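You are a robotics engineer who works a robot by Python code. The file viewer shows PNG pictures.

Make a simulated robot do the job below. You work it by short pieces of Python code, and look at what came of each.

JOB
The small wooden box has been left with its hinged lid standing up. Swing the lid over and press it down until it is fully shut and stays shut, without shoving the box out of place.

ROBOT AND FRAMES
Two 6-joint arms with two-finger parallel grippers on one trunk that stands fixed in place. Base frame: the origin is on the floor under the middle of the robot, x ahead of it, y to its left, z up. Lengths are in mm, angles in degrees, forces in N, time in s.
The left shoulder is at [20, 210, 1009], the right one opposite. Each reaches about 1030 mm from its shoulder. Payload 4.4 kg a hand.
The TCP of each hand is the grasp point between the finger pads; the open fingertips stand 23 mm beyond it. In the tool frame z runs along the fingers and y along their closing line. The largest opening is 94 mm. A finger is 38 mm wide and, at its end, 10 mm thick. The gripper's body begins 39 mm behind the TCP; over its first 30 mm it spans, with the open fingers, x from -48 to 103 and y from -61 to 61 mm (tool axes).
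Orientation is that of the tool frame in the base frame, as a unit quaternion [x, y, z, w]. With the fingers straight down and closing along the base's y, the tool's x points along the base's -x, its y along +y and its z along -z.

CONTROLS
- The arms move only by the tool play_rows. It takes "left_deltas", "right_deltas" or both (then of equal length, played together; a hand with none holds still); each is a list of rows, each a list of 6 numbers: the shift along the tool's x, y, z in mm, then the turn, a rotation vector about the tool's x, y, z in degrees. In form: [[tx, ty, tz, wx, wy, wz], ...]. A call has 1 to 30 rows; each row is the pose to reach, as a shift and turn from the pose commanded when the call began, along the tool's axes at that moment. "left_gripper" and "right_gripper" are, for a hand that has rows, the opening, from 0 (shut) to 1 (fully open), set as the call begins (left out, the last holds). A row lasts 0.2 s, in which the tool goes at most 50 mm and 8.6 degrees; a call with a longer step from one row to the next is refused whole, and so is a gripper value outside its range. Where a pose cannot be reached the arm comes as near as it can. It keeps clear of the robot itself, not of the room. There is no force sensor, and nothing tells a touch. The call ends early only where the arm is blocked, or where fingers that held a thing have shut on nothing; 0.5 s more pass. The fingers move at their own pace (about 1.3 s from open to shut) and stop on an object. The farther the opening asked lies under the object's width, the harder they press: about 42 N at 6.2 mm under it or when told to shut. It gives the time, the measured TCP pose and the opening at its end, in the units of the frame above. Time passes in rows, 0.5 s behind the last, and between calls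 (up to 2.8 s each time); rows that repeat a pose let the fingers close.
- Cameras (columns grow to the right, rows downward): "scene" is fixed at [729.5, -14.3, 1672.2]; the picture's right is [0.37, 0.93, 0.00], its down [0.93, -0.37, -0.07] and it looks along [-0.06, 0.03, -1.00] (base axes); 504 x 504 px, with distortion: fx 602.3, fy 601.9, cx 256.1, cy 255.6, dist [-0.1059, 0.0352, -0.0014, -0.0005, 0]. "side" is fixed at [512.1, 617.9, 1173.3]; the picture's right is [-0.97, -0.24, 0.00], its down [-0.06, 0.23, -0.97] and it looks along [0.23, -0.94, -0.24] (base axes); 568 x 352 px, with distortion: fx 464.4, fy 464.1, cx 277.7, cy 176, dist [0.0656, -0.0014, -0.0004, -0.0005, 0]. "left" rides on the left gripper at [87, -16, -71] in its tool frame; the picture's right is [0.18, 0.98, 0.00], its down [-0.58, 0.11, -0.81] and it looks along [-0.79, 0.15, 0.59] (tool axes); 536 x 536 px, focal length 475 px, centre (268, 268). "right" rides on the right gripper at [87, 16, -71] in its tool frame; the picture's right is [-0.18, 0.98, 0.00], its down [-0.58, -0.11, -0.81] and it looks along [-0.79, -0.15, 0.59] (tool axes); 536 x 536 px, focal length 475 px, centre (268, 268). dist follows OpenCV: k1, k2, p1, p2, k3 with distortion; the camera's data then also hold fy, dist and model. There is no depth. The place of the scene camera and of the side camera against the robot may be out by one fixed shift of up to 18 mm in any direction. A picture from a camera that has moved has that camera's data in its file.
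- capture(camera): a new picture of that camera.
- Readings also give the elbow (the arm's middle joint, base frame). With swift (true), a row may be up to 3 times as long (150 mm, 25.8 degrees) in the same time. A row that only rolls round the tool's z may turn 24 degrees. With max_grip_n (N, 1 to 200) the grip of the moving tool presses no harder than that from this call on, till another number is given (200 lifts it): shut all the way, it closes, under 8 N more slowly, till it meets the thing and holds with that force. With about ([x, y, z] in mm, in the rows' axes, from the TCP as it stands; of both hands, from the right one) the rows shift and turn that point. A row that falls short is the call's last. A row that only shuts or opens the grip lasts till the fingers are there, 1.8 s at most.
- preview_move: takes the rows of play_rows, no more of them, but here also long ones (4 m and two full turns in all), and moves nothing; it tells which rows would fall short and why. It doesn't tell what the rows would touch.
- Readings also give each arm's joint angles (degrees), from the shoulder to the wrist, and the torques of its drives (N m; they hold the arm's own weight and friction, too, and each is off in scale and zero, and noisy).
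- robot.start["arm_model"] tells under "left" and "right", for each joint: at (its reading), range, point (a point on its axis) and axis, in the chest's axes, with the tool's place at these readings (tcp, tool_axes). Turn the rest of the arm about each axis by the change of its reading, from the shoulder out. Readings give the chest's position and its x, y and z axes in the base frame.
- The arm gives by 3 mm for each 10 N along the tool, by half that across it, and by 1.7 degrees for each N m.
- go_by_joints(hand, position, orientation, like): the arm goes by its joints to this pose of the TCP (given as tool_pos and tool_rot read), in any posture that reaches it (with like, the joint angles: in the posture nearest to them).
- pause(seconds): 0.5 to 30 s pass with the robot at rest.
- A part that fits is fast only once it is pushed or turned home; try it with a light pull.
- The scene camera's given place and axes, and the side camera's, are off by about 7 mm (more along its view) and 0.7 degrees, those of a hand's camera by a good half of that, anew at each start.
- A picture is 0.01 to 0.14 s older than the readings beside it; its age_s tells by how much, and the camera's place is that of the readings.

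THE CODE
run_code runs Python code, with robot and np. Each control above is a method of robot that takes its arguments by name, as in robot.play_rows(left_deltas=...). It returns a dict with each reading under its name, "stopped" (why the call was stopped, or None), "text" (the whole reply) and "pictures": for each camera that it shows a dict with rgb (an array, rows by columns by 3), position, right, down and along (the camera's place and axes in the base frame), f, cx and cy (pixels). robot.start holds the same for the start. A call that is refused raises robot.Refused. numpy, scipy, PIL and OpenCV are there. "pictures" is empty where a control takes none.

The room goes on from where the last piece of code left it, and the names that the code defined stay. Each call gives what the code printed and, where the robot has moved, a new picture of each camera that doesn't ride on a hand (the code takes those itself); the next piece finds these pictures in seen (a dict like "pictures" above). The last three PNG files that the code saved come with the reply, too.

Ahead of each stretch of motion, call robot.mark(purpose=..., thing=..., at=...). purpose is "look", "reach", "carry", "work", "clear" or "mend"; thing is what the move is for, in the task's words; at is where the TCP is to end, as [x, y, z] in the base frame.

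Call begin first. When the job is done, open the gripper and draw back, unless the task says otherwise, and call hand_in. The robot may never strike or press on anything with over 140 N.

Request:
begin()

```text
The code runs in /workdir/runs/start0.
time: 0.0
left_tool_pos: [591.2, 198.5, 1084.9]
left_tool_rot: [0.0, 1.0, 0.001, 0.0]
left_opening: 94.0
left_joint angles: [-16.2, 25.8, 0.0, 101.3, -22.2, 60.6, 28.5]
left_joint torques: [-9.61, -21.52, 0.93, -10.07, -0.99, 0.02, -0.1]
left_elbow: [251.8, 285.2, 1412.3]
right_tool_pos: [605.8, -219.6, 1108.5]
right_tool_rot: [0.0, 1.0, -0.001, 0.0]
right_opening: 94.1
right_joint angles: [-14.7, 25.6, 0.0, 96.6, -21.5, 64.7, 25.2]
right_joint torques: [-9.78, -21.67, -0.46, -10.2, -1.2, 0.16, -0.09]
right_elbow: [250.4, -290.2, 1406.9]
chest position: [0.1, 1.1, 1009.2]
chest axes: [[1.0, 0.0, 0.0], [0.0, 1.0, 0.0], [0.0, 0.0, 1.0]]
at 0 s; pictures: scene, side
```

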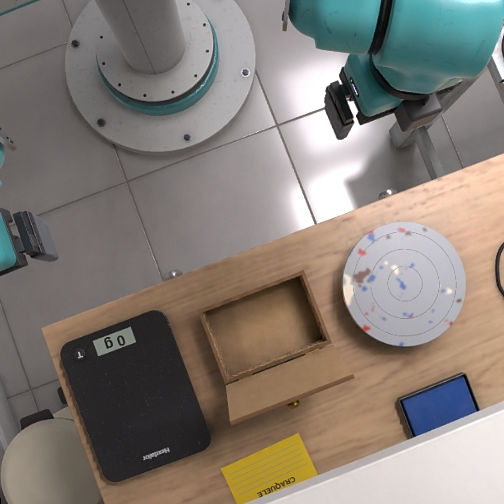

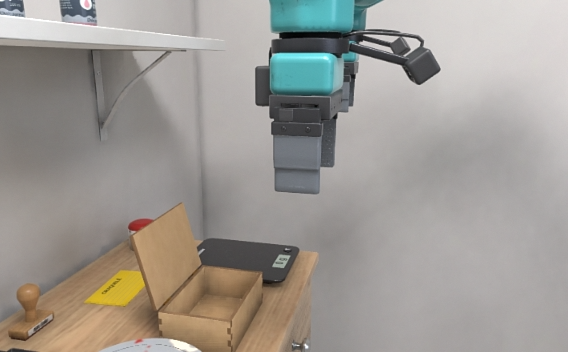

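```python
import numpy as np, cv2, json
from PIL import Image
S=robot.start
print(S.keys())
print(S['arm_model'])
for k,v in S['pictures'].items():
    print(k,{a:b for a,b in v.items() if a!='rgb'})
def crop(p,box,s,name):
    im=Image.fromarray(p['rgb'] if isinstance(p,dict) else p).crop(box)
    im=im.resize((im.width*s,im.height*s),Image.BICUBIC); im.save(name)
crop(S['pictures']['scene'],(180,250,380,450),5,'a.png')
crop(S['pictures']['side'],(110,185,290,352),6,'b.png')
L=robot.capture(camera='left'); Rr=robot.capture(camera='right')
print(L.keys())
Image.fromarray(np.hstack([L['pictures']['left']['rgb'],Rr['pictures']['right']['rgb']])).save('c.png')
for p in (L['pictures']['left'],Rr['pictures']['right']):
    print({a:b for a,b in p.items() if a!='rgb'})
```

```text
dict_keys(['stopped', 'text', 'time', 'left_tool_pos', 'left_tool_rot', 'left_opening', 'left_joint angles', 'left_joint torques', 'left_elbow', 'right_tool_pos', 'right_tool_rot', 'right_opening', 'right_joint angles', 'right_joint torques', 'right_elbow', 'chest position', 'chest axes', 'pictures', 'arm_model'])
{'left': {'at': [-16.19, 25.8, 0.0, 101.29, -22.17, 60.63, 28.46], 'range': [[-129.0, 129.0], [-84.0, 118.0], [0.0, 0.0], [2.0, 147.0], [-164.0, 164.0], [-115.0, 115.0], [-172.0, 172.0]], 'point': [[20.0, 148.4, -167.7], [20.0, 209.6, 0.0], [78.6, 236.9, 124.5], [250.9, 284.9, 401.7], [365.5, 240.4, 376.7], [592.1, 197.7, 253.1], [592.1, 197.7, 183.1]], 'axis': [[0.0, 0.3429, 0.9394], [0.2788, 0.9021, -0.3293], [0.0, 0.0, 0.0], [0.2788, 0.9021, -0.3293], [-0.766, 0.4157, 0.4903], [0.4767, 0.879, -0.0005], [0.0, 0.0005, 1.0]], 'slides': [False, False, False, False, False, False, False], 'tcp': [592.1, 197.7, 76.1], 'tool_axes': [[-1.0, 0.0003, 0.0], [0.0003, 1.0, -0.0005], [0.0, -0.0005, -1.0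]]}, 'right': {'at': [-14.71, 25.6, 0.0, 96.63, -21.52, 64.7, 25.18], 'range': [[-129.0, 129.0], [-84.0, 118.0], [0.0, 0.0], [2.0, 147.0], [-164.0, 164.0], [-115.0, 115.0], [-172.0, 172.0]], 'point': [[20.0, -148.4, -167.7], [20.0, -209.6, 0.0], [78.6, -238.5, 124.1], [251.2, -291.1, 400.3], [369.3, -252.2, 384.1], [605.5, -219.2, 276.5], [605.5, -219.2, 206.5]], 'axis': [[0.0, 0.3429, -0.9394], [-0.254, 0.9086, 0.3317], [0.0, 0.0, 0.0], [-0.254, 0.9086, 0.3317], [0.8181, 0.3847, -0.4274], [-0.4256, 0.9049, 0.0], [0.0, 0.0, -1.0]], 'slides': [False, False, False, False, False, False, False], 'tcp': [605.5, -219.2, 99.5], 'tool_axes': [[-1.0, 0.0, 0.0], [0.0, 1.0, 0.0], [0.0, 0.0, -1.0]]}}
scene {'position': array([ 729.5,  -14.3, 1672.2]), 'right': array([0.3736, 0.9276, 0.    ]), 'down': array([ 0.9255, -0.3727, -0.0671]), 'along': array([-0.0623,  0.0251, -0.9977]), 'f': 602.3, 'cx': 256.1, 'cy': 255.6, 'fy': 601.9, 'dist': array([-0.1059,  0.0352, -0.0014, -0.0005,  0.    ]), 'model': 'radial', 'age_s': 0.091}
right {'position': array([ 517.7, -202.8, 1180. ]), 'right': array([ 1.847e-01,  9.828e-01, -7.000e-04]), 'down': array([ 0.581 , -0.1086,  0.8066]), 'along': array([ 0.7926, -0.1493, -0.5911]), 'f': 475.1, 'cx': 268.0, 'cy': 268.0, 'age_s': 0.088}
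left {'position': array([ 504.6,  181.3, 1156.1]), 'right': array([-1.831e-01,  9.831e-01,  4.000e-04]), 'down': array([0.5813, 0.1079, 0.8065]), 'along': array([ 0.7928,  0.1479, -0.5912]), 'f': 475.1, 'cx': 268.0, 'cy': 268.0, 'age_s': 0.104}
side {'position': array([ 512.1,  617.9, 1173.3]), 'right': array([-0.9717, -0.2364,  0.    ]), 'down': array([-0.0566,  0.2328, -0.9709]), 'along': array([ 0.2295, -0.9434, -0.2396]), 'f': 464.4, 'cx': 277.7, 'cy': 176.0, 'fy': 464.1, 'dist': array([ 0.0656, -0.0014, -0.0004, -0.0005,  0.    ]), 'model': 'radial', 'age_s': 0.115}
dict_keys(['stopped', 'text', 'taken', 'pictures'])
{'position': array([ 504.6,  181.3, 1156.1]), 'right': array([-1.831e-01,  9.831e-01,  4.000e-04]), 'down': array([0.5813, 0.1079, 0.8065]), 'along': array([ 0.7928,  0.1479, -0.5912]), 'f': 475.1, 'cx': 268.0, 'cy': 268.0, 'age_s': 0.104}
{'position': array([ 517.7, -202.8, 1180. ]), 'right': array([ 1.847e-01,  9.828e-01, -7.000e-04]), 'down': array([ 0.581 , -0.1086,  0.8066]), 'along': array([ 0.7926, -0.1493, -0.5911]), 'f': 475.1, 'cx': 268.0, 'cy': 268.0, 'age_s': 0.088}
at 0 s; pictures: a.png, b.png, c.png
```

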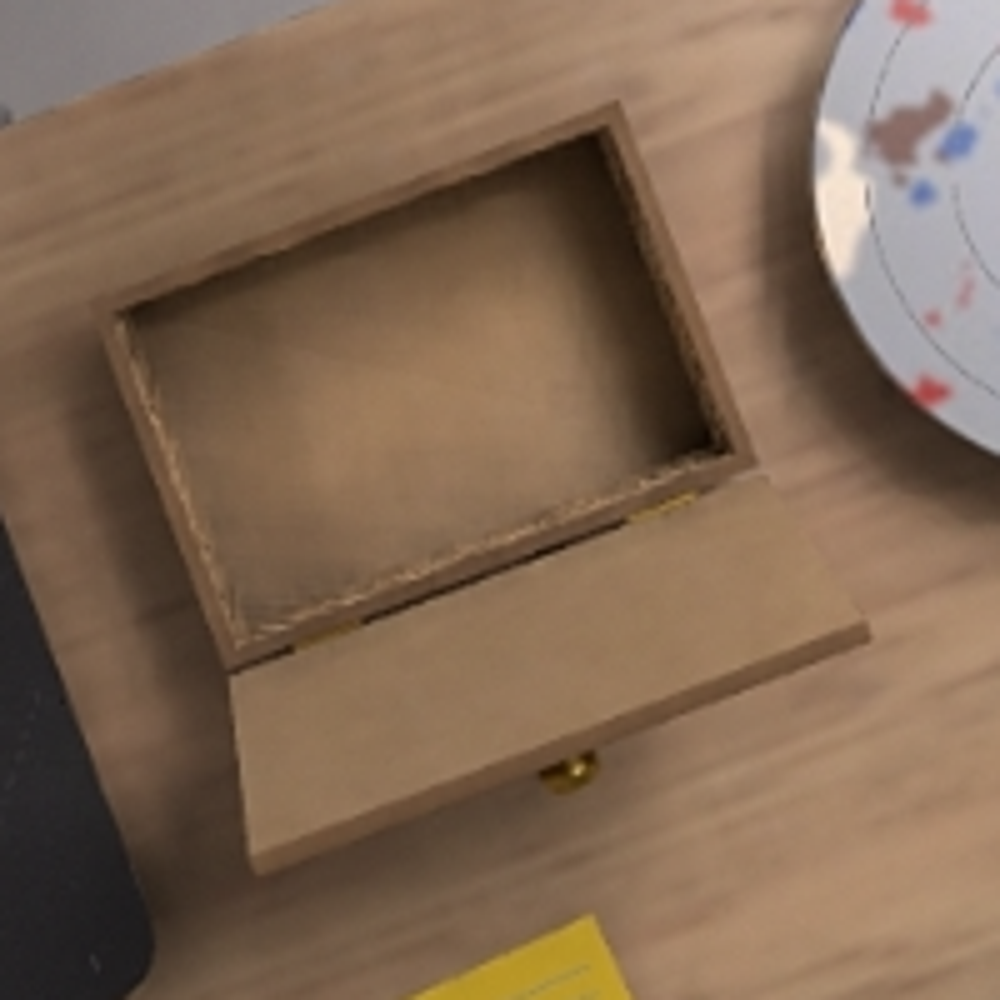

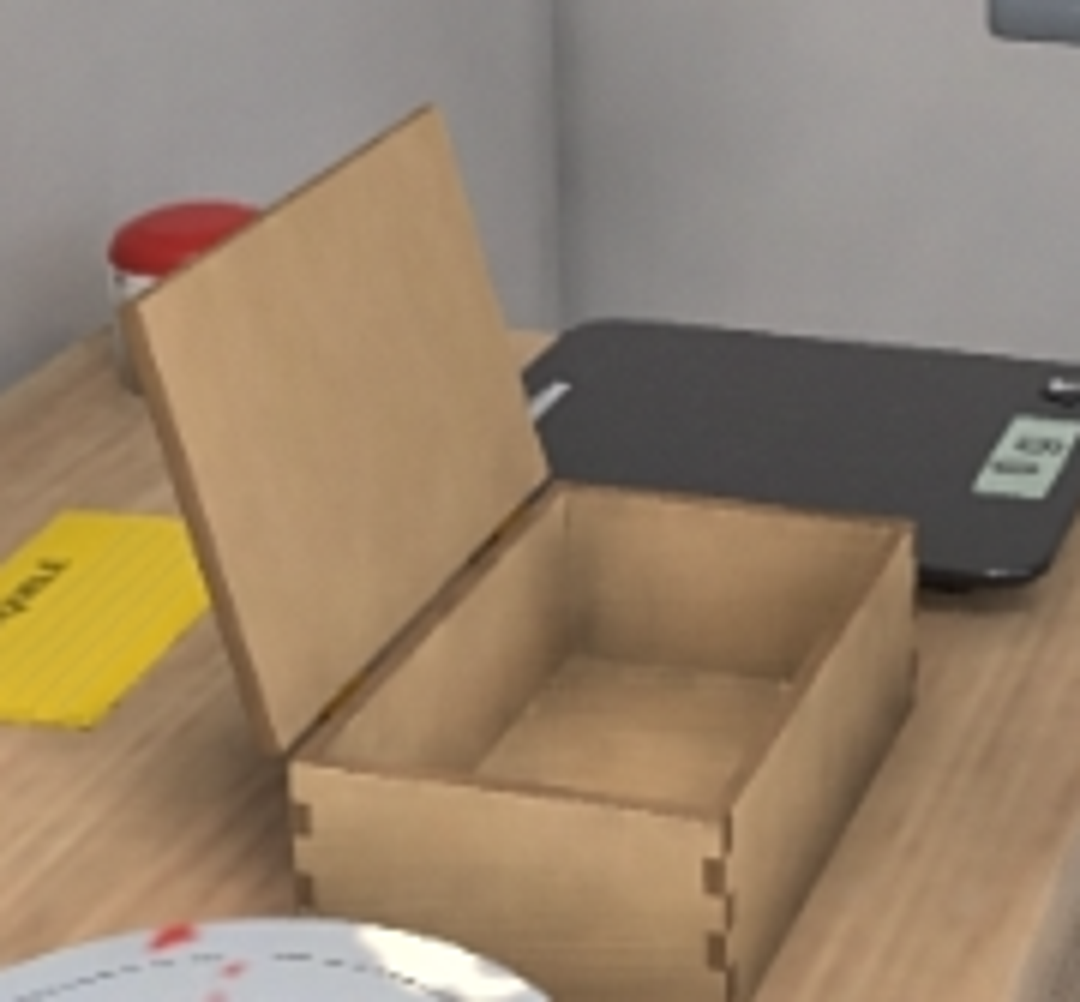

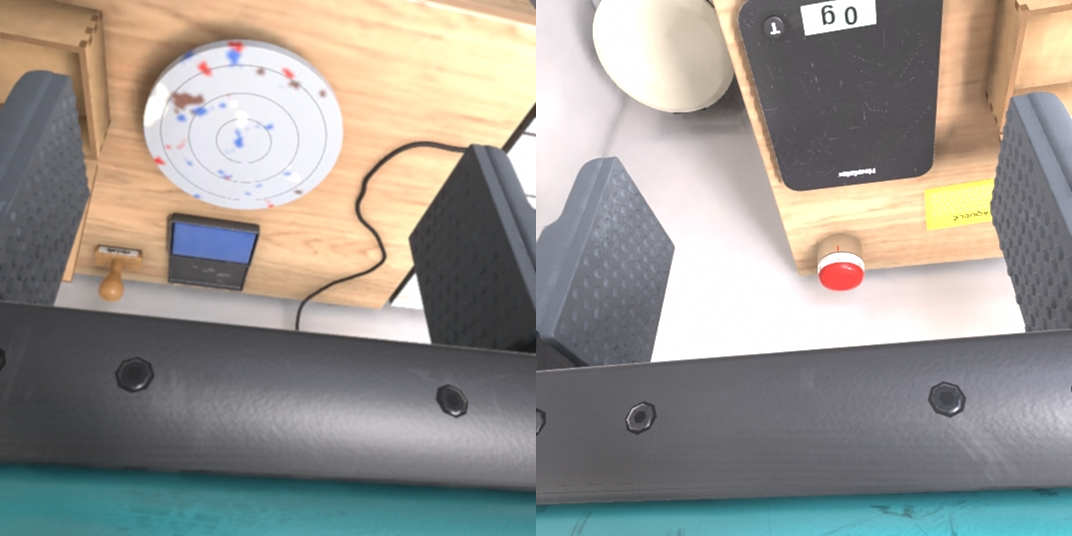

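```python
from scipy.spatial.transform import Rotation as Rot
from scipy.optimize import least_squares
P=S['pictures']
def ray(p,u,v):
    K=np.array([[p['f'],0,p['cx']],[0,p.get('fy',p['f']),p['cy']],[0,0,1.]])
    d=np.array(p.get('dist',np.zeros(5)),float)
    x,y=cv2.undistortPoints(np.array([[[u,v]]],float),K,d)[0,0]
    r=x*np.array(p['right'])+y*np.array(p['down'])+np.array(p['along'])
    return np.array(p['position'],float),r/np.linalg.norm(r)
def proj(p,X):
    X=np.atleast_2d(X)-np.array(p['position'])
    c=np.stack([X@p['right'],X@p['down'],X@p['along']],1)
    K=np.array([[p['f'],0,p['cx']],[0,p.get('fy',p['f']),p['cy']],[0,0,1.]])
    d=np.array(p.get('dist',np.zeros(5)),float)
    return cv2.projectPoints(c,np.zeros(3),np.zeros(3),K,d)[0][:,0]
def tri(rs):
    A=np.zeros((3,3));b=np.zeros(3)
    for o,r in rs:
        M=np.eye(3)-np.outer(r,r);A+=M;b+=M@o
    X=np.linalg.solve(A,b)
    return X,[round(float(np.linalg.norm(np.cross(X-o,r))),1) for o,r in rs]
def onz(p,u,v,z):
    o,r=ray(p,u,v);return o+r*(z-o[2])/r[2]
sc=lambda x,y:(180+x/5,250+y/5)
sd=lambda x,y:(110+x/6,185+y/6)
pts={'frontL':(sc(618,100),sd(730,822)),'frontR':(sc(92,305),sd(914,522)),'backL':(sc(756,465),sd(290,765)),'backR':(sc(228,670),sd(556,482)),
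'lidL_in':(sc(865,620),sd(137,305)),'lidR_in':(sc(250,858),sd(436,105)),'lidL_out':(sc(872,638),sd(119,312))}
np.set_printoptions(precision=1,suppress=True)
T={}
for k,(a,b) in pts.items():
    X,e=tri([ray(P['scene'],*a),ray(P['side'],*b)]);T[k]=X;print(k,X,e)
crop(P['left'],(0,0,180,320),4,'a.png')
crop(P['right'],(356,0,536,240),5,'b.png')
crop(P['side'],(0,0,568,352),3,'c.png')
```

```text
frontL [717.4  61.2 816. ] [3.2, 3.2]
frontR [716.3 -98.7 817.7] [2.4, 2.4]
backL [829.6  58.9 814.9] [1.7, 1.7]
backR [ 827.1 -101.1  817.5] [1.6, 1.6]
lidL_in [861.4  59.4 931.5] [1.5, 1.5]
lidR_in [ 859.1 -101.3  932.8] [0.7, 0.7]
lidL_out [866.4  59.5 929.4] [1.6, 1.6]
at 0 s; pictures: a.png, b.png, c.png
```

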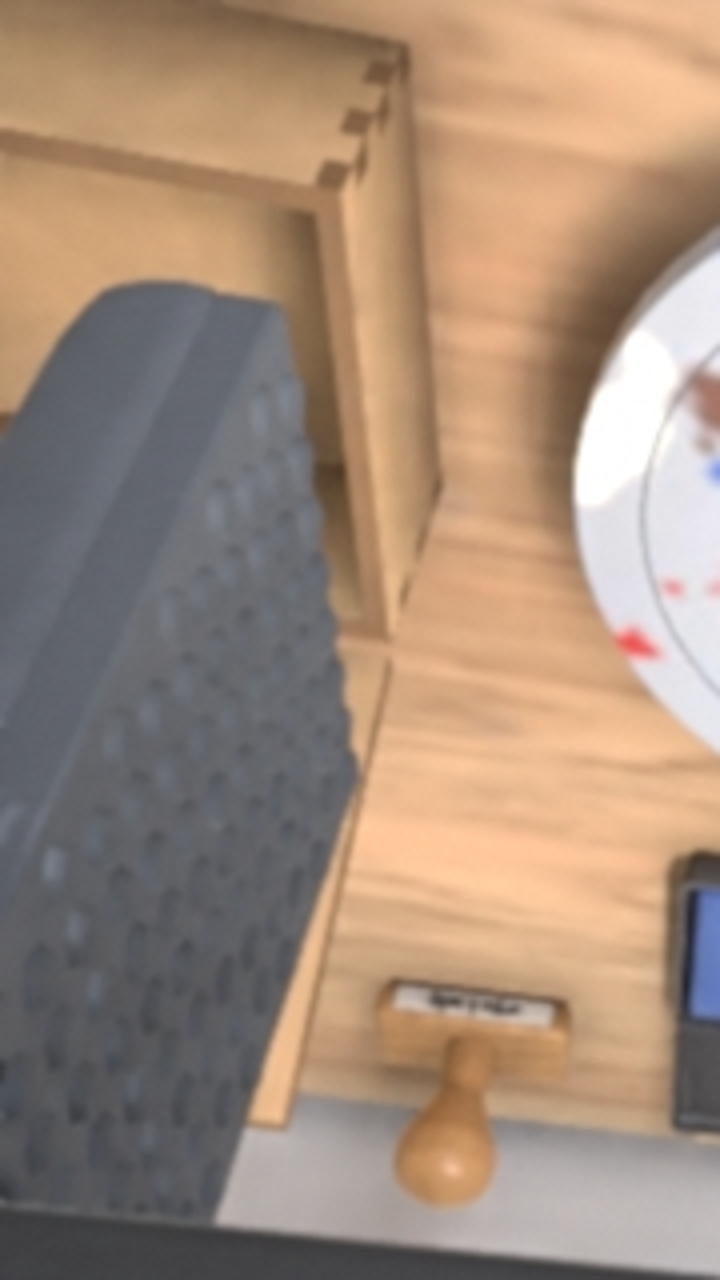

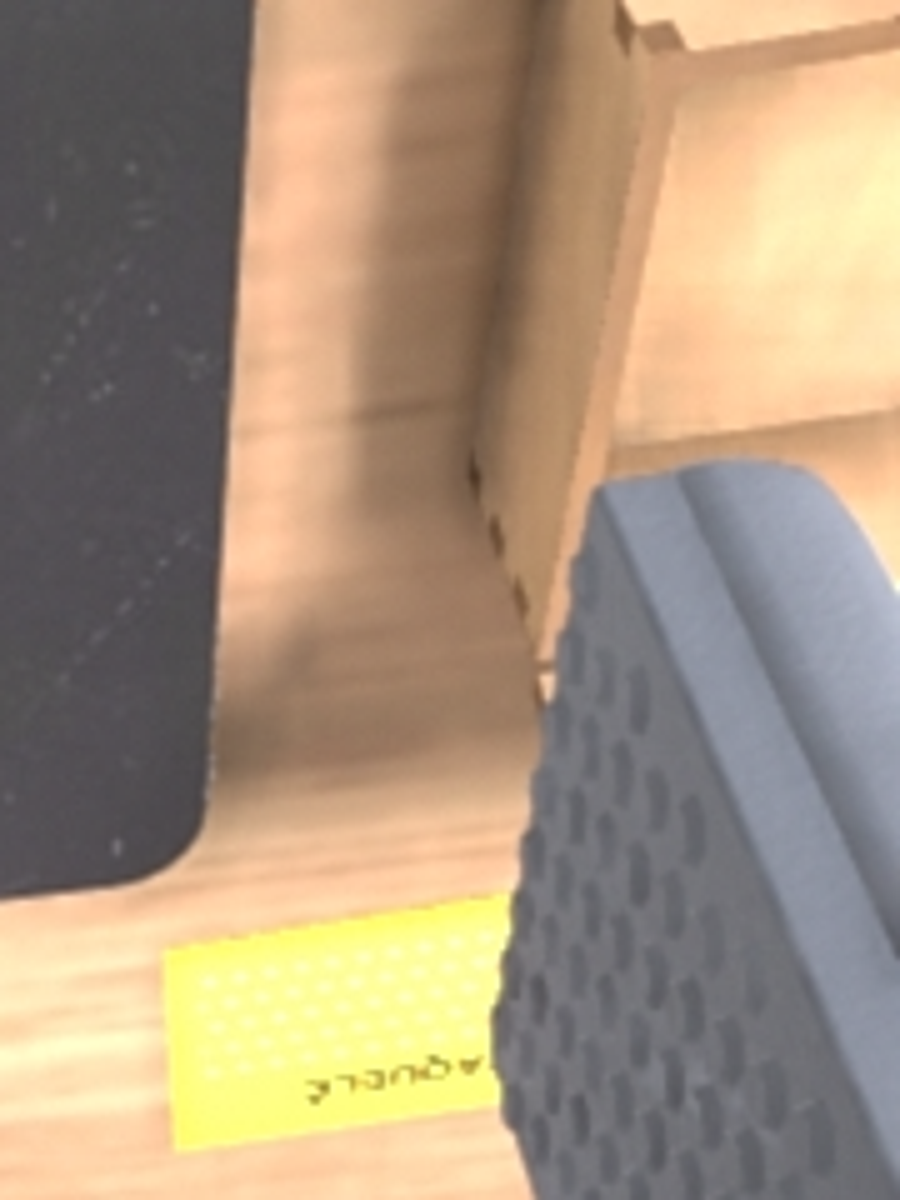

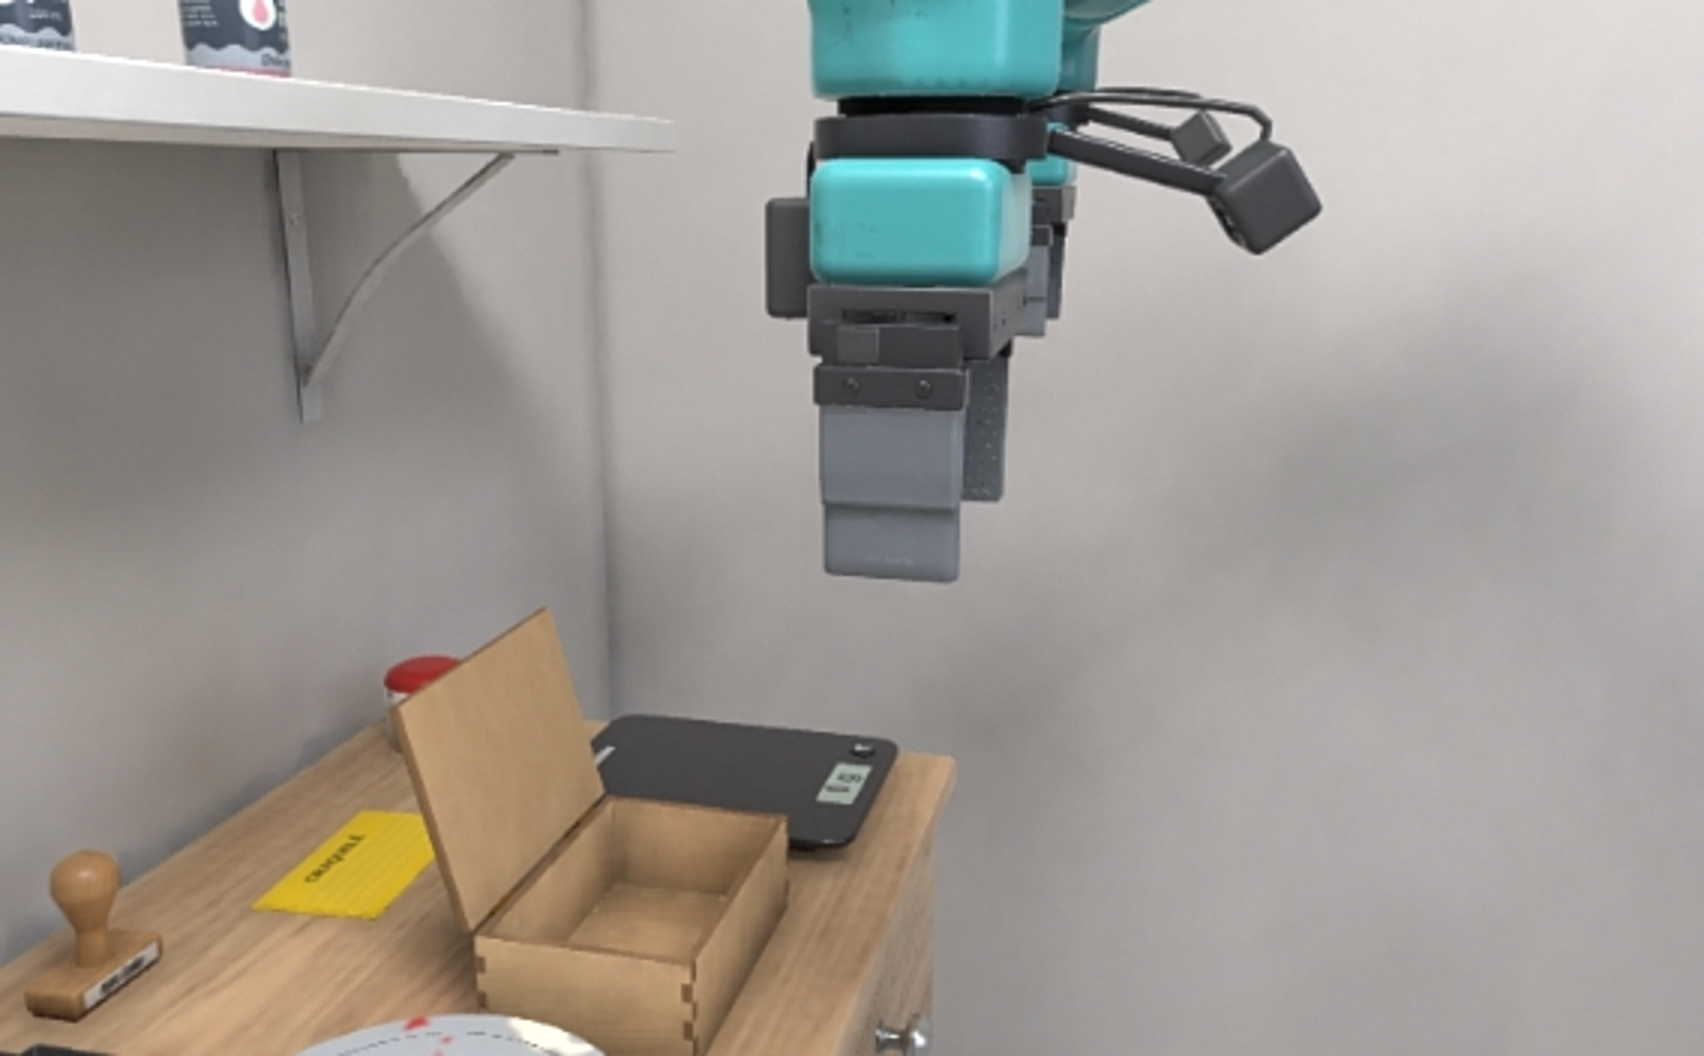

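```python
lf=lambda x,y:(x/4,y/4)
rt=lambda x,y:(356+x/5,y/5)
obs={
'frontL':{'scene':sc(618,100),'side':sd(730,822),'left':lf(340,190)},
'frontR':{'scene':sc(92,305),'side':sd(914,522),'right':rt(648,56)},
'backL':{'scene':sc(756,465),'side':sd(290,765),'left':lf(391,640)},
'backR':{'scene':sc(228,670),'side':sd(556,482),'right':rt(535,662)},
'lidL_in':{'scene':sc(865,620),'side':sd(137,305),'left':lf(288,1127)},
'lidR_in':{'scene':sc(250,858),'side':sd(436,105)},
'ttc':{'scene':(406,283.5),'left':(243.5,141)},
'Tbtn':{'scene':(80,354),'side':(864/3,748/3),'right':(774-536,28)},
'card':{'scene':(221,468),'side':(362/3,811/3),'right':rt(163,950)},
'jar':{'side':sd(190,237),'right':(841-536,275)},
'stamp':{'side':(86/3,880/3),'left':lf(446,1155)},
'tabcorner':{'scene':(42,327),'side':(956/3,758/3)},
}
for k,o in obs.items():
    print(k,*tri([ray(P[c],*uv) for c,uv in o.items()]))
# fingertips in side
for h in ('left','right'):
    p=np.array(S[h+'_tool_pos']);R=Rot.from_quat(S[h+'_tool_rot']).as_matrix()
    for q in ([19,57,23],[-19,57,23],[19,-47,23],[19,47,23],[-19,47,23],[-19,-47,23]):
        X=p+R@np.array(q)
        print(h,q,proj(P['side'],X)*3,proj(P['scene'],X),proj(P[h],X))
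crop(P['scene'],(300,30,470,170),6,'a.png')
crop(P['scene'],(0,0,504,504),2,'b.png')
Image.fromarray(np.hstack([P['left']['rgb'],P['right']['rgb']])).resize((2144,1072),Image.BICUBIC).save('c.png')
```

```text
frontL [716.3  69.8 815.4] [8.4, 7.0, 11.9]
frontR [713.4 -88.1 826. ] [10.5, 3.7, 9.1]
backL [828.3  67.4 814.2] [8.3, 6.4, 12.3]
backR [822.5 -89.7 825.9] [11.1, 3.3, 9.9]
lidL_in [860.5  67.6 930. ] [7.7, 6.2, 11.5]
lidR_in [ 859.1 -101.3  932.8] [0.7, 0.7]
ttc [797.1 205.4 787.6] [7.3, 7.3]
Tbtn [ 709.5 -274.7  790.1] [11.4, 2.8, 10.7]
card [ 970.7 -138.7  764.5] [29.8, 40.0, 18.9]
jar [1026.1 -248.9  823.4] [3.6, 3.6]
stamp [1021.8   80.7  832.3] [3.1, 3.1]
tabcorner [ 651.4 -335.3  761.6] [0.7, 0.7]
left [19, 57, 23] [[932.5 601.9]] [[437.   61.7]] [[507.4 155.1]]
left [-19, 57, 23] [[798.7 592.6]] [[451.4  94.1]] [[437.5 247.5]]
left [19, -47, 23] [[983.5 517.2]] [[347.2  96.2]] [[79.4 87.1]]
left [19, 47, 23] [[938.5 591.9]] [[428.5  65. ]] [[471.1 149.3]]
left [-19, 47, 23] [[807.7 583. ]] [[442.9  97.4]] [[407.8 243.8]]
left [-19, -47, 23] [[875.6 511.3]] [[361.3 129.2]] [[ 97.  205.1]]
right [19, 57, 23] [[1034.9  346.7]] [[ 63.4 217.8]] [[505.3  84.1]]
right [-19, 57, 23] [[966.7 345.1]] [[ 76.8 253.3]] [[477. 203.]]
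right [19, -47, 23] [[1051.7  328. ]] [[-31.7 256.7]] [[ 70.5 153. ]]
right [19, 47, 23] [[1036.7  344.7]] [[ 54.2 221.6]] [[458.   91.6]]
right [-19, 47, 23] [[969.3 343.1]] [[ 67.4 257. ]] [[440.5 207.5]]
right [-19, -47, 23] [[990.9 326.7]] [[-19.  292.1]] [[132.3 245.9]]
at 0 s; pictures: a.png, b.png
```

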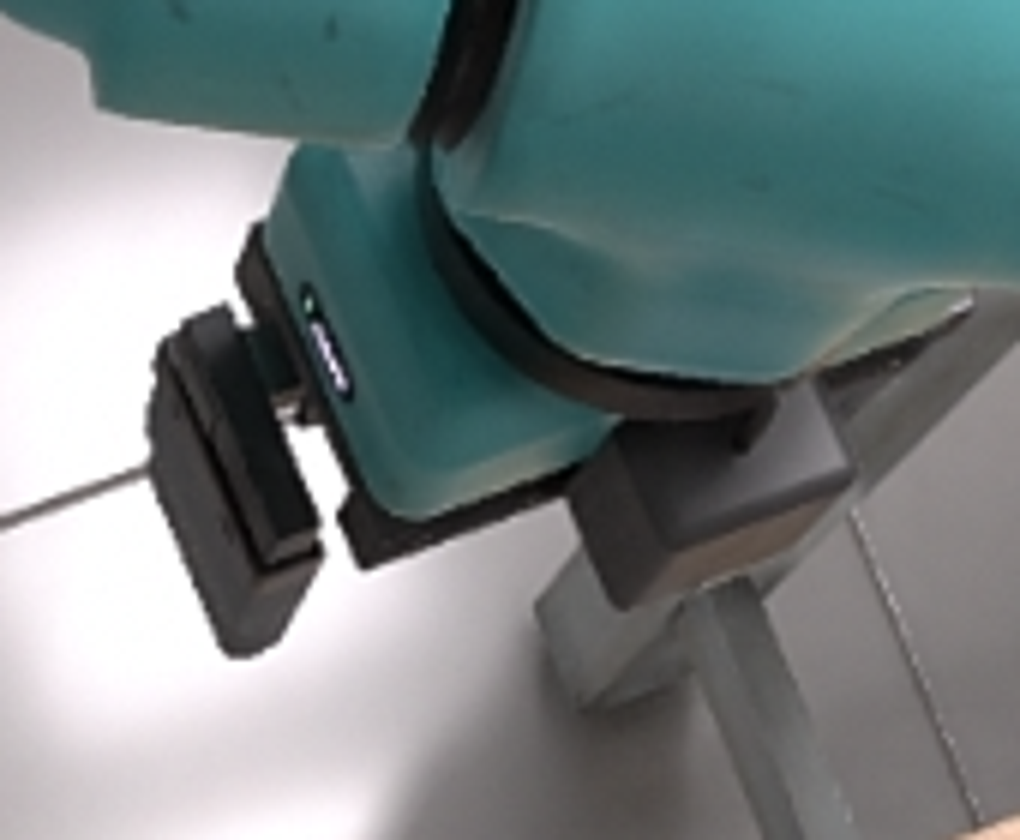

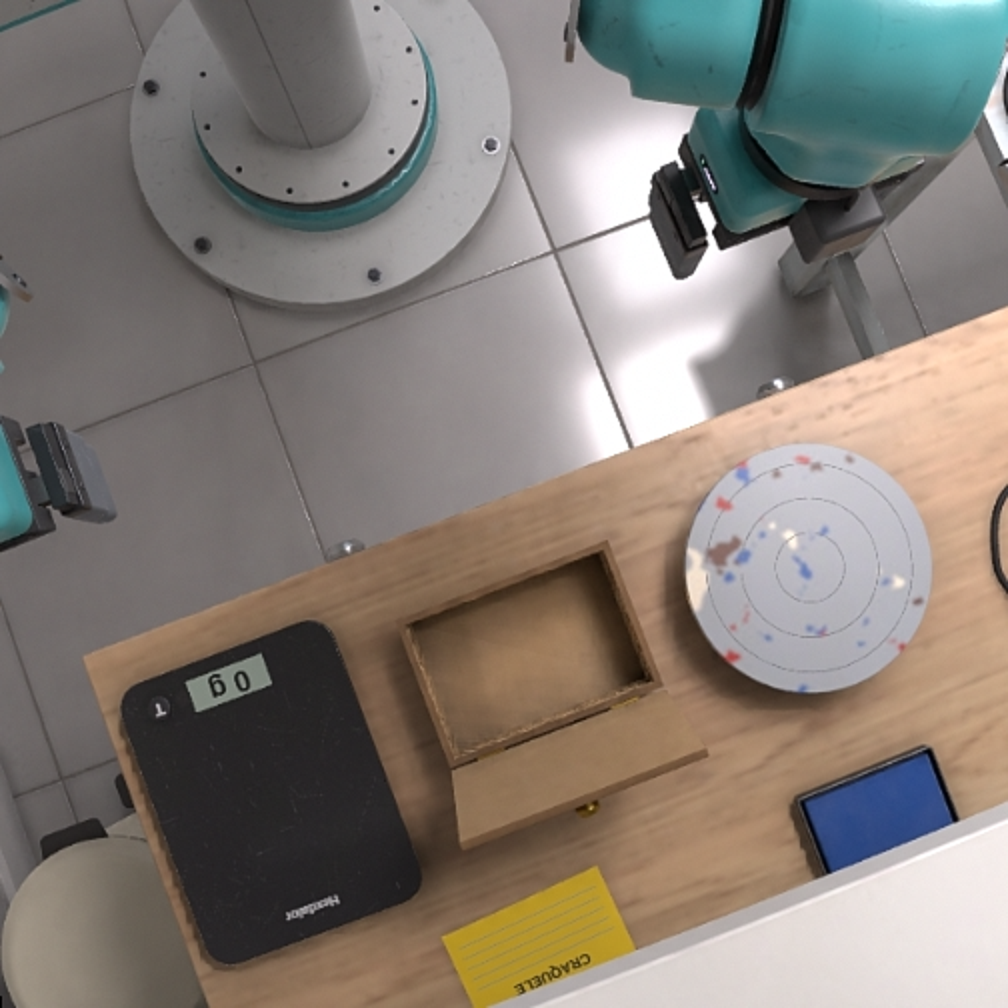

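```python
obs['card']={'scene':(221,468),'right':rt(163,950)}
obs['card2']={'side':(362/3,811/3),'right':rt(176,1152)}
def toolpt(h,q):
    p=np.array(S[h+'_tool_pos']);R=Rot.from_quat(S[h+'_tool_rot']).as_matrix();return p+R@np.array(q,float)
known=[('side',toolpt('left',[19,57,23]),(958/3,583/3),1.5),('side',toolpt('left',[-19,57,23]),(825/3,575/3),1.5),('side',toolpt('left',[19,-47,23]),(1002/3,502/3),1.5),
('side',toolpt('right',[19,57,23]),(1044/3,336/3),1.5),
('scene',toolpt('left',[-19,-57,23]),(337.5,140.3),1.5),('scene',toolpt('left',[19,-57,23]),(323.7,106.7),2.5),
('scene',toolpt('right',[-19,57,23]),(58.3,259.7),1.5),('scene',toolpt('right',[19,57,23]),(45.5,223.5),1.5),
('left',toolpt('left',[19,47,23]),(472,144),3),('left',toolpt('left',[-19,47,23]),(409,238),3),('left',toolpt('left',[19,-47,23]),(70,76),3),('left',toolpt('left',[-19,-47,23]),(89,196),3),
('right',toolpt('right',[19,-47,23]),(617-536,157),3),('right',toolpt('right',[-19,-47,23]),(675-536,247),3),('right',toolpt('right',[19,47,23]),rt(595,487),3),('right',toolpt('right',[-19,47,23]),rt(495,1050),3),
]
cams=['scene','side','left','right'];names=list(obs)
def adj(p,dt,dr):
    q=dict(p);R=Rot.from_rotvec(np.radians(dr)).as_matrix()
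    q['position']=np.array(p['position'])+dt
    for a in('right','down','along'):q[a]=R@np.array(p[a])
    return q
def unpack(x):
    C={}
    for i,c in enumerate(cams):
        C[c]=adj(P[c],x[6*i:6*i+3]+(x[24:27] if i<2 else 0),x[6*i+3:6*i+6])
    return C,{n:x[27+3*j:30+3*j] for j,n in enumerate(names)}
def res(x):
    C,X=unpack(x);r=[]
    for n in names:
        s=2 if n in('jar','stamp') else 0.7
        for c,uv in obs[n].items(): r+=list((proj(C[c],X[n])[0]-uv)/s)
    for c,Xk,uv,s in known: r+=list((proj(C[c],Xk)[0]-uv)/s)
    for i in range(4):
        r+=list(x[6*i:6*i+3]/(5 if i<2 else 2.7));r+=list(x[6*i+3:6*i+6]/(0.5 if i<2 else 0.3))
    r+=list(x[24:27]/10)
    zs=[X[n][2] for n in('frontL','frontR','backL','backR')];r+=list((np.array(zs)-np.mean(zs))/0.7)
    return np.array(r)
x0=np.concatenate([np.zeros(27)]+[tri([ray(P[c],*uv) for c,uv in obs[n].items()])[0] for n in names])
sol=least_squares(res,x0,loss='soft_l1')
C,X=unpack(sol.x)
np.set_printoptions(precision=2)
print(sol.x[:24].reshape(4,6),sol.x[24:27],np.sqrt(np.mean(sol.fun**2)))
for n in names: print(n,X[n],{c:(proj(C[c],X[n])[0]-uv).round(1) for c,uv in obs[n].items()})
for c,Xk,uv,s in known: print(c,(proj(C[c],Xk)[0]-uv).round(1))
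# shelf front edge: planes through the image lines
def plane(p,a,b):
    o,r1=ray(p,*a);o,r2=ray(p,*b);n=np.cross(r1,r2);n/=np.linalg.norm(n);return n,n@o
for nm,(a,b) in {'top':(((530/2,1007/2),(1007/2,818/2)),((0,114/3),(672/3,121/3))),'topalt':(((530/2,1007/2),(1007/2,818/2)),((0,47/3),(672/3,121/3))),'bot':(((490/2,1007/2),(1007/2,801/2)),((0,114/3),(672/3,151/3)))}.items():
    n1,d1=plane(C['scene'],*a);n2,d2=plane(C['side'],*b)
    for y in(-100,100):
        print(nm,np.linalg.solve(np.array([n1,n2,[0,1,0]]),[d1,d2,y]))
for z in (915,925,935): print('knob',onz(C['scene'],*sc(570,772),z),onz(C['scene'],*sc(575,792),z))
crop(P['scene'],(275,385,315,420),20,'a.png')
```

```text
[[-1.41  2.54 -2.4   0.12  0.21  0.51]
 [ 2.22 -0.16  2.22  0.45  0.08 -0.09]
 [ 2.23  1.69 -0.28 -0.18 -0.16 -0.01]
 [-0.35 -3.1  -1.66 -0.04 -0.02  0.04]] [ 2.8  15.54 -0.53] 0.43102015936550503
frontL [717.71  82.28 815.06] {'scene': array([ 0.2, -0.3]), 'side': array([-0.8,  0.3]), 'left': array([-0.3, -0.1])}
frontR [716.89 -78.69 814.76] {'scene': array([-0.5, -0.4]), 'side': array([-0.1,  0.1]), 'right': array([0.1, 0.2])}
backL [828.69  80.61 814.78] {'scene': array([0.4, 0. ]), 'side': array([ 0.2, -0.1]), 'left': array([-0.1,  0.1])}
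backR [827.74 -79.95 815.06] {'scene': array([-0.1,  0.2]), 'side': array([-0.3, -0.1]), 'right': array([ 0. , -0.3])}
lidL_in [860.48  80.71 930.47] {'scene': array([0.1, 0.1]), 'side': array([ 0.1, -0.1]), 'left': array([ 0. , -0.1])}
lidR_in [859.25 -80.12 929.92] {'scene': array([0.1, 0.1]), 'side': array([0.2, 0. ])}
ttc [789.94 212.02 804.74] {'scene': array([-1.1,  0.1]), 'left': array([0.4, 0.2])}
Tbtn [ 712.93 -268.88  778.14] {'scene': array([ 0.2, -0. ]), 'side': array([-0.1, -0.2]), 'right': array([-0.1, -0.1])}
card [ 948.72 -137.59  759.09] {'scene': array([ 0., -0.]), 'right': array([-0.,  0.])}
jar [1042.45 -253.66  807.56] {'side': array([1. , 1.7]), 'right': array([0.1, 1.1])}
stamp [1046.76   76.86  817.26] {'side': array([0.3, 0.6]), 'left': array([-0.1,  0.6])}
tabcorner [ 653.12 -316.6   756.05] {'scene': array([0.1, 0.1]), 'side': array([ 0.2, -0. ])}
card2 [1026.12 -132.84  759.18] {'side': array([0., 0.]), 'right': array([0., 0.])}
side [-0.3 -0.2]
side [ 0.7 -0.5]
side [-0.2 -0.2]
side [ 0.2 -0.2]
scene [-0.1 -0.1]
scene [-0.2  0.2]
scene [ 0.2 -0.4]
scene [0.1 0.1]
left [-0.5 -2.6]
left [-2.   0.8]
left [ 1.2 -0.1]
left [2.  2.2]
right [-0.  -0.7]
right [2.1 2.2]
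right [-0.7 -2.4]
right [-2.1  1.2]
top [ 880.4  -100.   1200.89]
top [ 884.89  100.   1194.42]
topalt [ 877.62 -100.   1209.51]
topalt [ 879.95  100.   1209.77]
bot [ 878.68 -100.   1189.19]
bot [ 880.28  100.   1189.58]
knob [870.86  -0.05 915.  ] [875.94  -0.72 915.  ]
knob [869.  -0. 925.] [874.02  -0.66 925.  ]
knob [867.15   0.05 935.  ] [872.1  -0.6 935. ]
at 0 s; pictures: a.png
```

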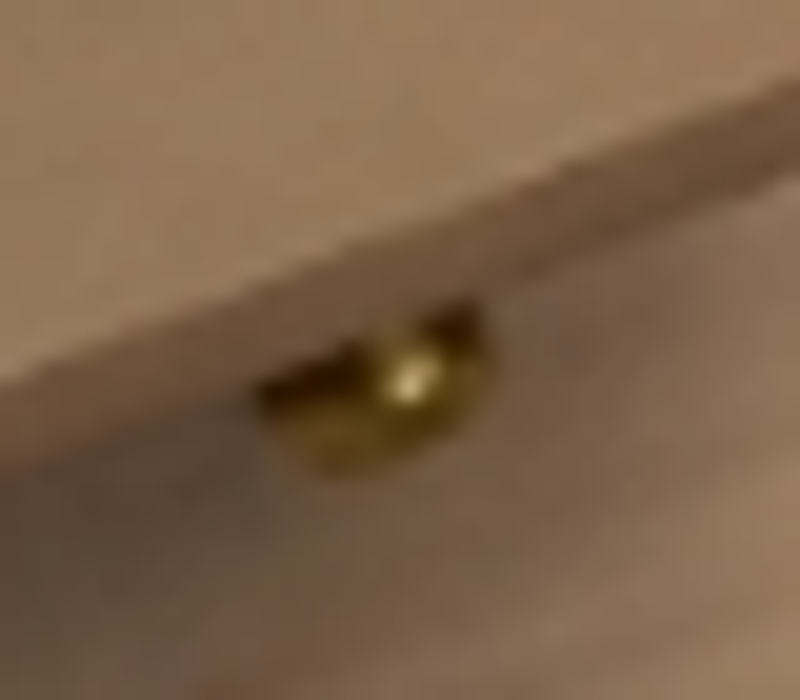

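```python
for k,(a,b) in {'lidLbot':(sc(766,476),sd(283,754)),'lidRbot':(sc(230,680),sd(550,476)),'lidL_out':(sc(872,638),sd(119,312)),'hingeL':(sc(662,508),sd(338,702))}.items():
    print(k,*tri([ray(C['scene'],*a),ray(C['side'],*b)]))
for z in(1200,1230,1262):print('wrist front',onz(C['scene'],430,93,z),onz(C['scene'],470,77,z),onz(C['scene'],316,48,z))
def ony(p,u,v,y):
    o,r=ray(p,u,v);return o+r*(y-o[1])/r[1]
print('cam low',ony(C['side'],1255/3,253/3,195),'back box',ony(C['side'],766/3,315/3,215),'wrist',ony(C['side'],808/3,0,235))
def Rt(t):
    t=np.radians(t);z=np.array([np.sin(t),0,-np.cos(t)]);y=np.array([0,1.,0]);return np.stack([np.cross(y,z),y,z],1)
EDGE=np.array([19,0,23.])
cmd=[np.array([591.6,198.1,1085.0]),Rt(0)]
def rows(path):
    p0,R0=cmd
    return [list(map(float,np.r_[R0.T@(p-p0),np.degrees(Rot.from_matrix(R0.T@R).as_rotvec())])) for p,R in path]
def pose(e,t):
    R=Rt(t);return (np.array(e,float)-R@EDGE,R)
def play(path,**kw):
    r=robot.play_rows(left_deltas=rows(path),**kw)
    cmd[0],cmd[1]=path[-1]
    R=Rot.from_quat(r['left_tool_rot']).as_matrix()
    print('stopped',r['stopped'],'t',r['time'],'cmd',cmd[0],'meas',r['left_tool_pos'],'edge',np.array(r['left_tool_pos'])+R@EDGE,'open',r['left_opening'],'\nq',r['left_joint angles'],'tau',r['left_joint torques'])
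    return r
Y=33.
E0=cmd[0]+cmd[1]@EDGE
E1=np.array([862,Y,950.])
B=[E0,E0+np.array([90,-70,-15]),E1+np.array([-55,5,45]),E1]
def bez(B,s):return (1-s)**3*B[0]+3*s*(1-s)**2*B[1]+3*s*s*(1-s)*B[2]+s**3*B[3]
N=15
reach=[]
for i in range(1,N+1):
    u=i/N;s=u*u*(3-2*u)
    reach.append(pose(bez(B,s),30*min(1,s*1.15)))
for p,R in reach:print(p,'wrist',p-177*R[:,2])
print(robot.preview_move(left_deltas=rows(reach+[pose([888,Y,906],30),pose([790,Y,915],24),pose([729,Y,815],10)]))['text'])
```

```text
lidLbot [831.34  81.03 817.51] [0.8, 0.8]
lidRbot [829.67 -80.23 816.55] [0.4, 0.4]
lidL_out [865.4   80.87 928.22] [0.0, 0.0]
hingeL [830.52  51.17 814.92] [0.7, 0.7]
wrist front [ 628.37  195.59 1200.  ] [ 627.57  232.2  1200.  ] [ 560.31  123.26 1200.  ]
wrist front [ 634.92  183.33 1230.  ] [ 634.18  217.6  1230.  ] [ 571.21  115.62 1230.  ]
wrist front [ 641.91  170.25 1262.  ] [ 641.22  202.02 1262.  ] [ 582.84  107.47 1262.  ]
cam low [ 495.16  195.   1151.1 ] back box [ 639.57  215.   1132.02] wrist [ 620.39  235.   1220.16]
[ 594.89  195.41 1084.55] wrist [ 593.53  195.41 1261.55]
[ 604.41  187.77 1083.1 ] wrist [ 599.23  187.77 1260.03]
[ 619.81  175.73 1080.31] wrist [ 608.73  175.73 1256.97]
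[ 640.67  159.98 1075.8 ] wrist [ 622.01  159.98 1251.82]
[ 666.26  141.44 1069.31] wrist [ 638.74  141.44 1244.16]
[ 695.33  121.3  1060.81] wrist [ 658.09  121.3  1233.85]
[ 726.22  100.96 1050.52] wrist [ 678.83  100.96 1221.06]
[ 757.01   81.88 1038.93] wrist [ 699.46   81.88 1206.31]
[ 785.78   65.32 1026.7 ] wrist [ 718.46   65.32 1190.4 ]
[ 810.92   52.22 1014.59] wrist [ 734.56   52.22 1174.27]
[ 831.33   42.92 1003.36] wrist [ 747.01   42.92 1158.99]
[847.06  37.2  993.64] wrist [ 758.56   37.2  1146.92]
[858.32  34.32 986.02] wrist [ 769.82   34.32 1139.31]
[864.81  33.23 981.14] wrist [ 776.31   33.23 1134.43]
[866.95  33.   979.42] wrist [ 778.45   33.   1132.71]
every row is in reach
at 0 s; pictures: scene, side
```

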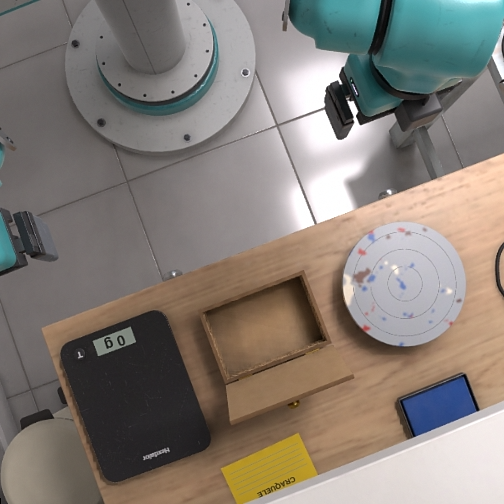

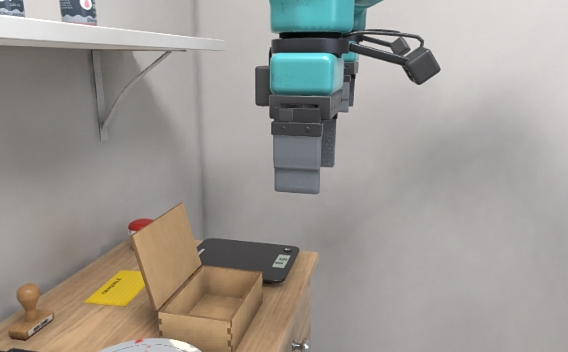

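```python
robot.mark(purpose='reach',thing='hinged lid of the small wooden box',at=[float(v) for v in reach[-1][0]])
r=play(reach,left_gripper=0.0)
def snap():
    g={c:robot.capture(camera=c)['pictures'][c] for c in cams}
    crop(g['side'],(90,130,300,352),4,'a.png')
    Image.fromarray(np.hstack([g['left']['rgb'],g['right']['rgb']])).save('b.png')
    return g
g1=snap()
```

```text
stopped None t 3.5 cmd [866.95  33.   979.42] meas [866.4, 31.1, 978.2] edge [861.4   31.05 948.79] open 0.1 
q [-19.1, 61.1, 0.0, 63.5, -44.1, 39.7, 44.8] tau [-13.82, -35.87, 1.06, -10.6, -1.26, -0.44, -0.09]
at 3 s; pictures: scene, side, a.png, b.png
```

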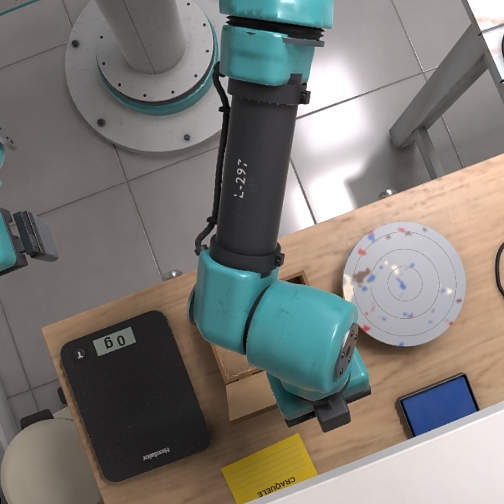

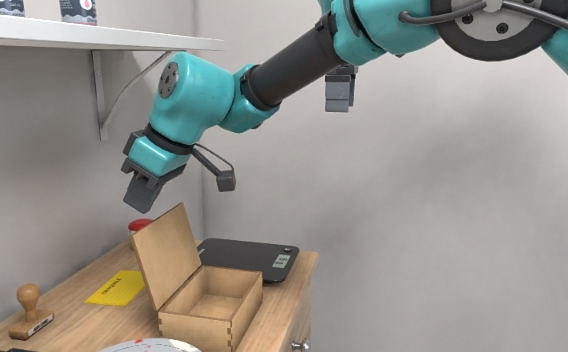

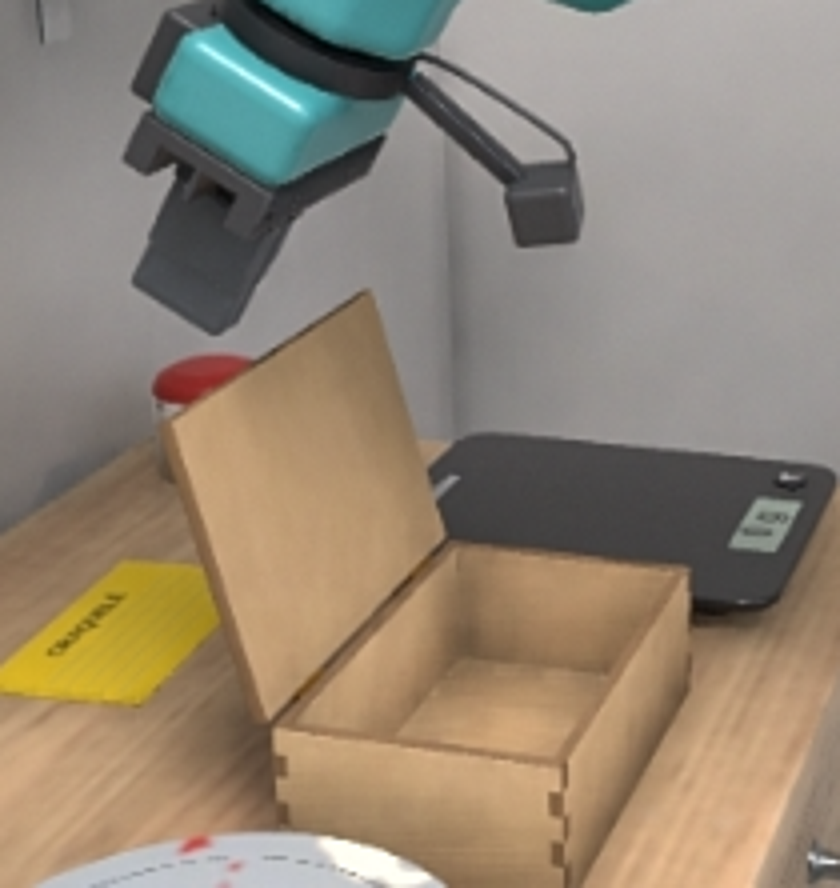

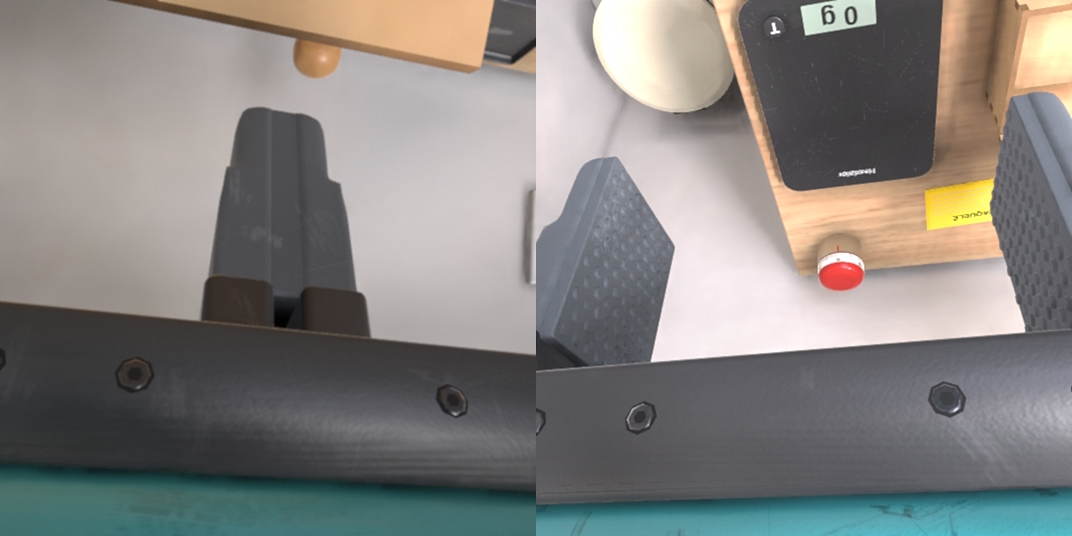

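```python
Rm=Rot.from_quat(r['left_tool_rot']).as_matrix()
print('tip in side',(proj(C['side'],np.array(r['left_tool_pos'])+Rm@[19,8,23])-[90,130])*4,'lid corner in left',proj(g1['left'],X['lidL_in']))
H=np.array([830,Y,815.3]);LL=118.7;TH=5.5
def tilt(th):return float(np.interp(th,[10,105],[10,30]))
def lidpose(th,gap=0):
    a=np.radians(th);u=np.array([-np.cos(a),0,np.sin(a)]);n=np.array([np.sin(a),0,np.cos(a)])
    t=tilt(th);ov=float(np.interp(th,[68,105],[18,22]));R=Rt(t)
    if th>90-t: e=H+LL*u+TH*n+ov*R[:,2]-gap*R[:,0]
    else: e=H+(LL-ov)*u+(TH+gap)*n
    return pose(e,t)
sw1=[pose([867,Y,944],30),pose([875,Y,932],30),pose([881,Y,920],30),pose([883,Y,911],30),lidpose(105,1.5)]+[lidpose(t) for t in(103,100,96,92,88,84,80,77,75)]
for p,R in sw1:print(p+R@EDGE,'wrist',p-177*R[:,2])
robot.mark(purpose='work',thing='hinged lid of the small wooden box',at=[float(v) for v in sw1[-1][0]])
r=play(sw1)
g2=snap()
```

```text
tip in side [[225.86 335.81]] lid corner in left [[482.76  81.97]]
[867.  33. 944.] wrist [ 783.45   33.   1126.71]
[875.  33. 932.] wrist [ 791.45   33.   1114.71]
[881.  33. 920.] wrist [ 797.45   33.   1102.71]
[883.  33. 911.] wrist [ 799.45   33.   1093.71]
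[878.33  33.   910.23] wrist [ 794.79   33.   1092.93]
[872.81  33.   910.78] wrist [ 790.61   33.   1094.09]
[866.41  33.   912.46] wrist [ 786.24   33.   1096.67]
[857.78  33.   914.23] wrist [ 780.32   33.   1099.59]
[849.07  33.   915.43] wrist [ 774.35   33.   1101.91]
[840.33  33.   916.06] wrist [ 768.35   33.   1103.63]
[831.58  33.   916.13] wrist [ 762.37   33.   1104.73]
[822.88  33.   915.63] wrist [ 756.45   33.   1105.22]
[816.41  33.   914.88] wrist [ 752.07   33.   1105.2 ]
[812.13  33.   914.2 ] wrist [ 749.19   33.   1104.99]
stopped None t 6.6 cmd [820.29  33.   942.9 ] meas [821.1, 32.9, 942.9] edge [812.92  32.87 914.21] open 0.1 
q [-19.2, 58.3, 0.0, 73.7, -43.2, 38.6, 47.0] tau [-13.53, -34.46, 0.83, -10.68, -1.1, -0.19, -0.14]
at 7 s; pictures: scene, side, a.png, b.png
```

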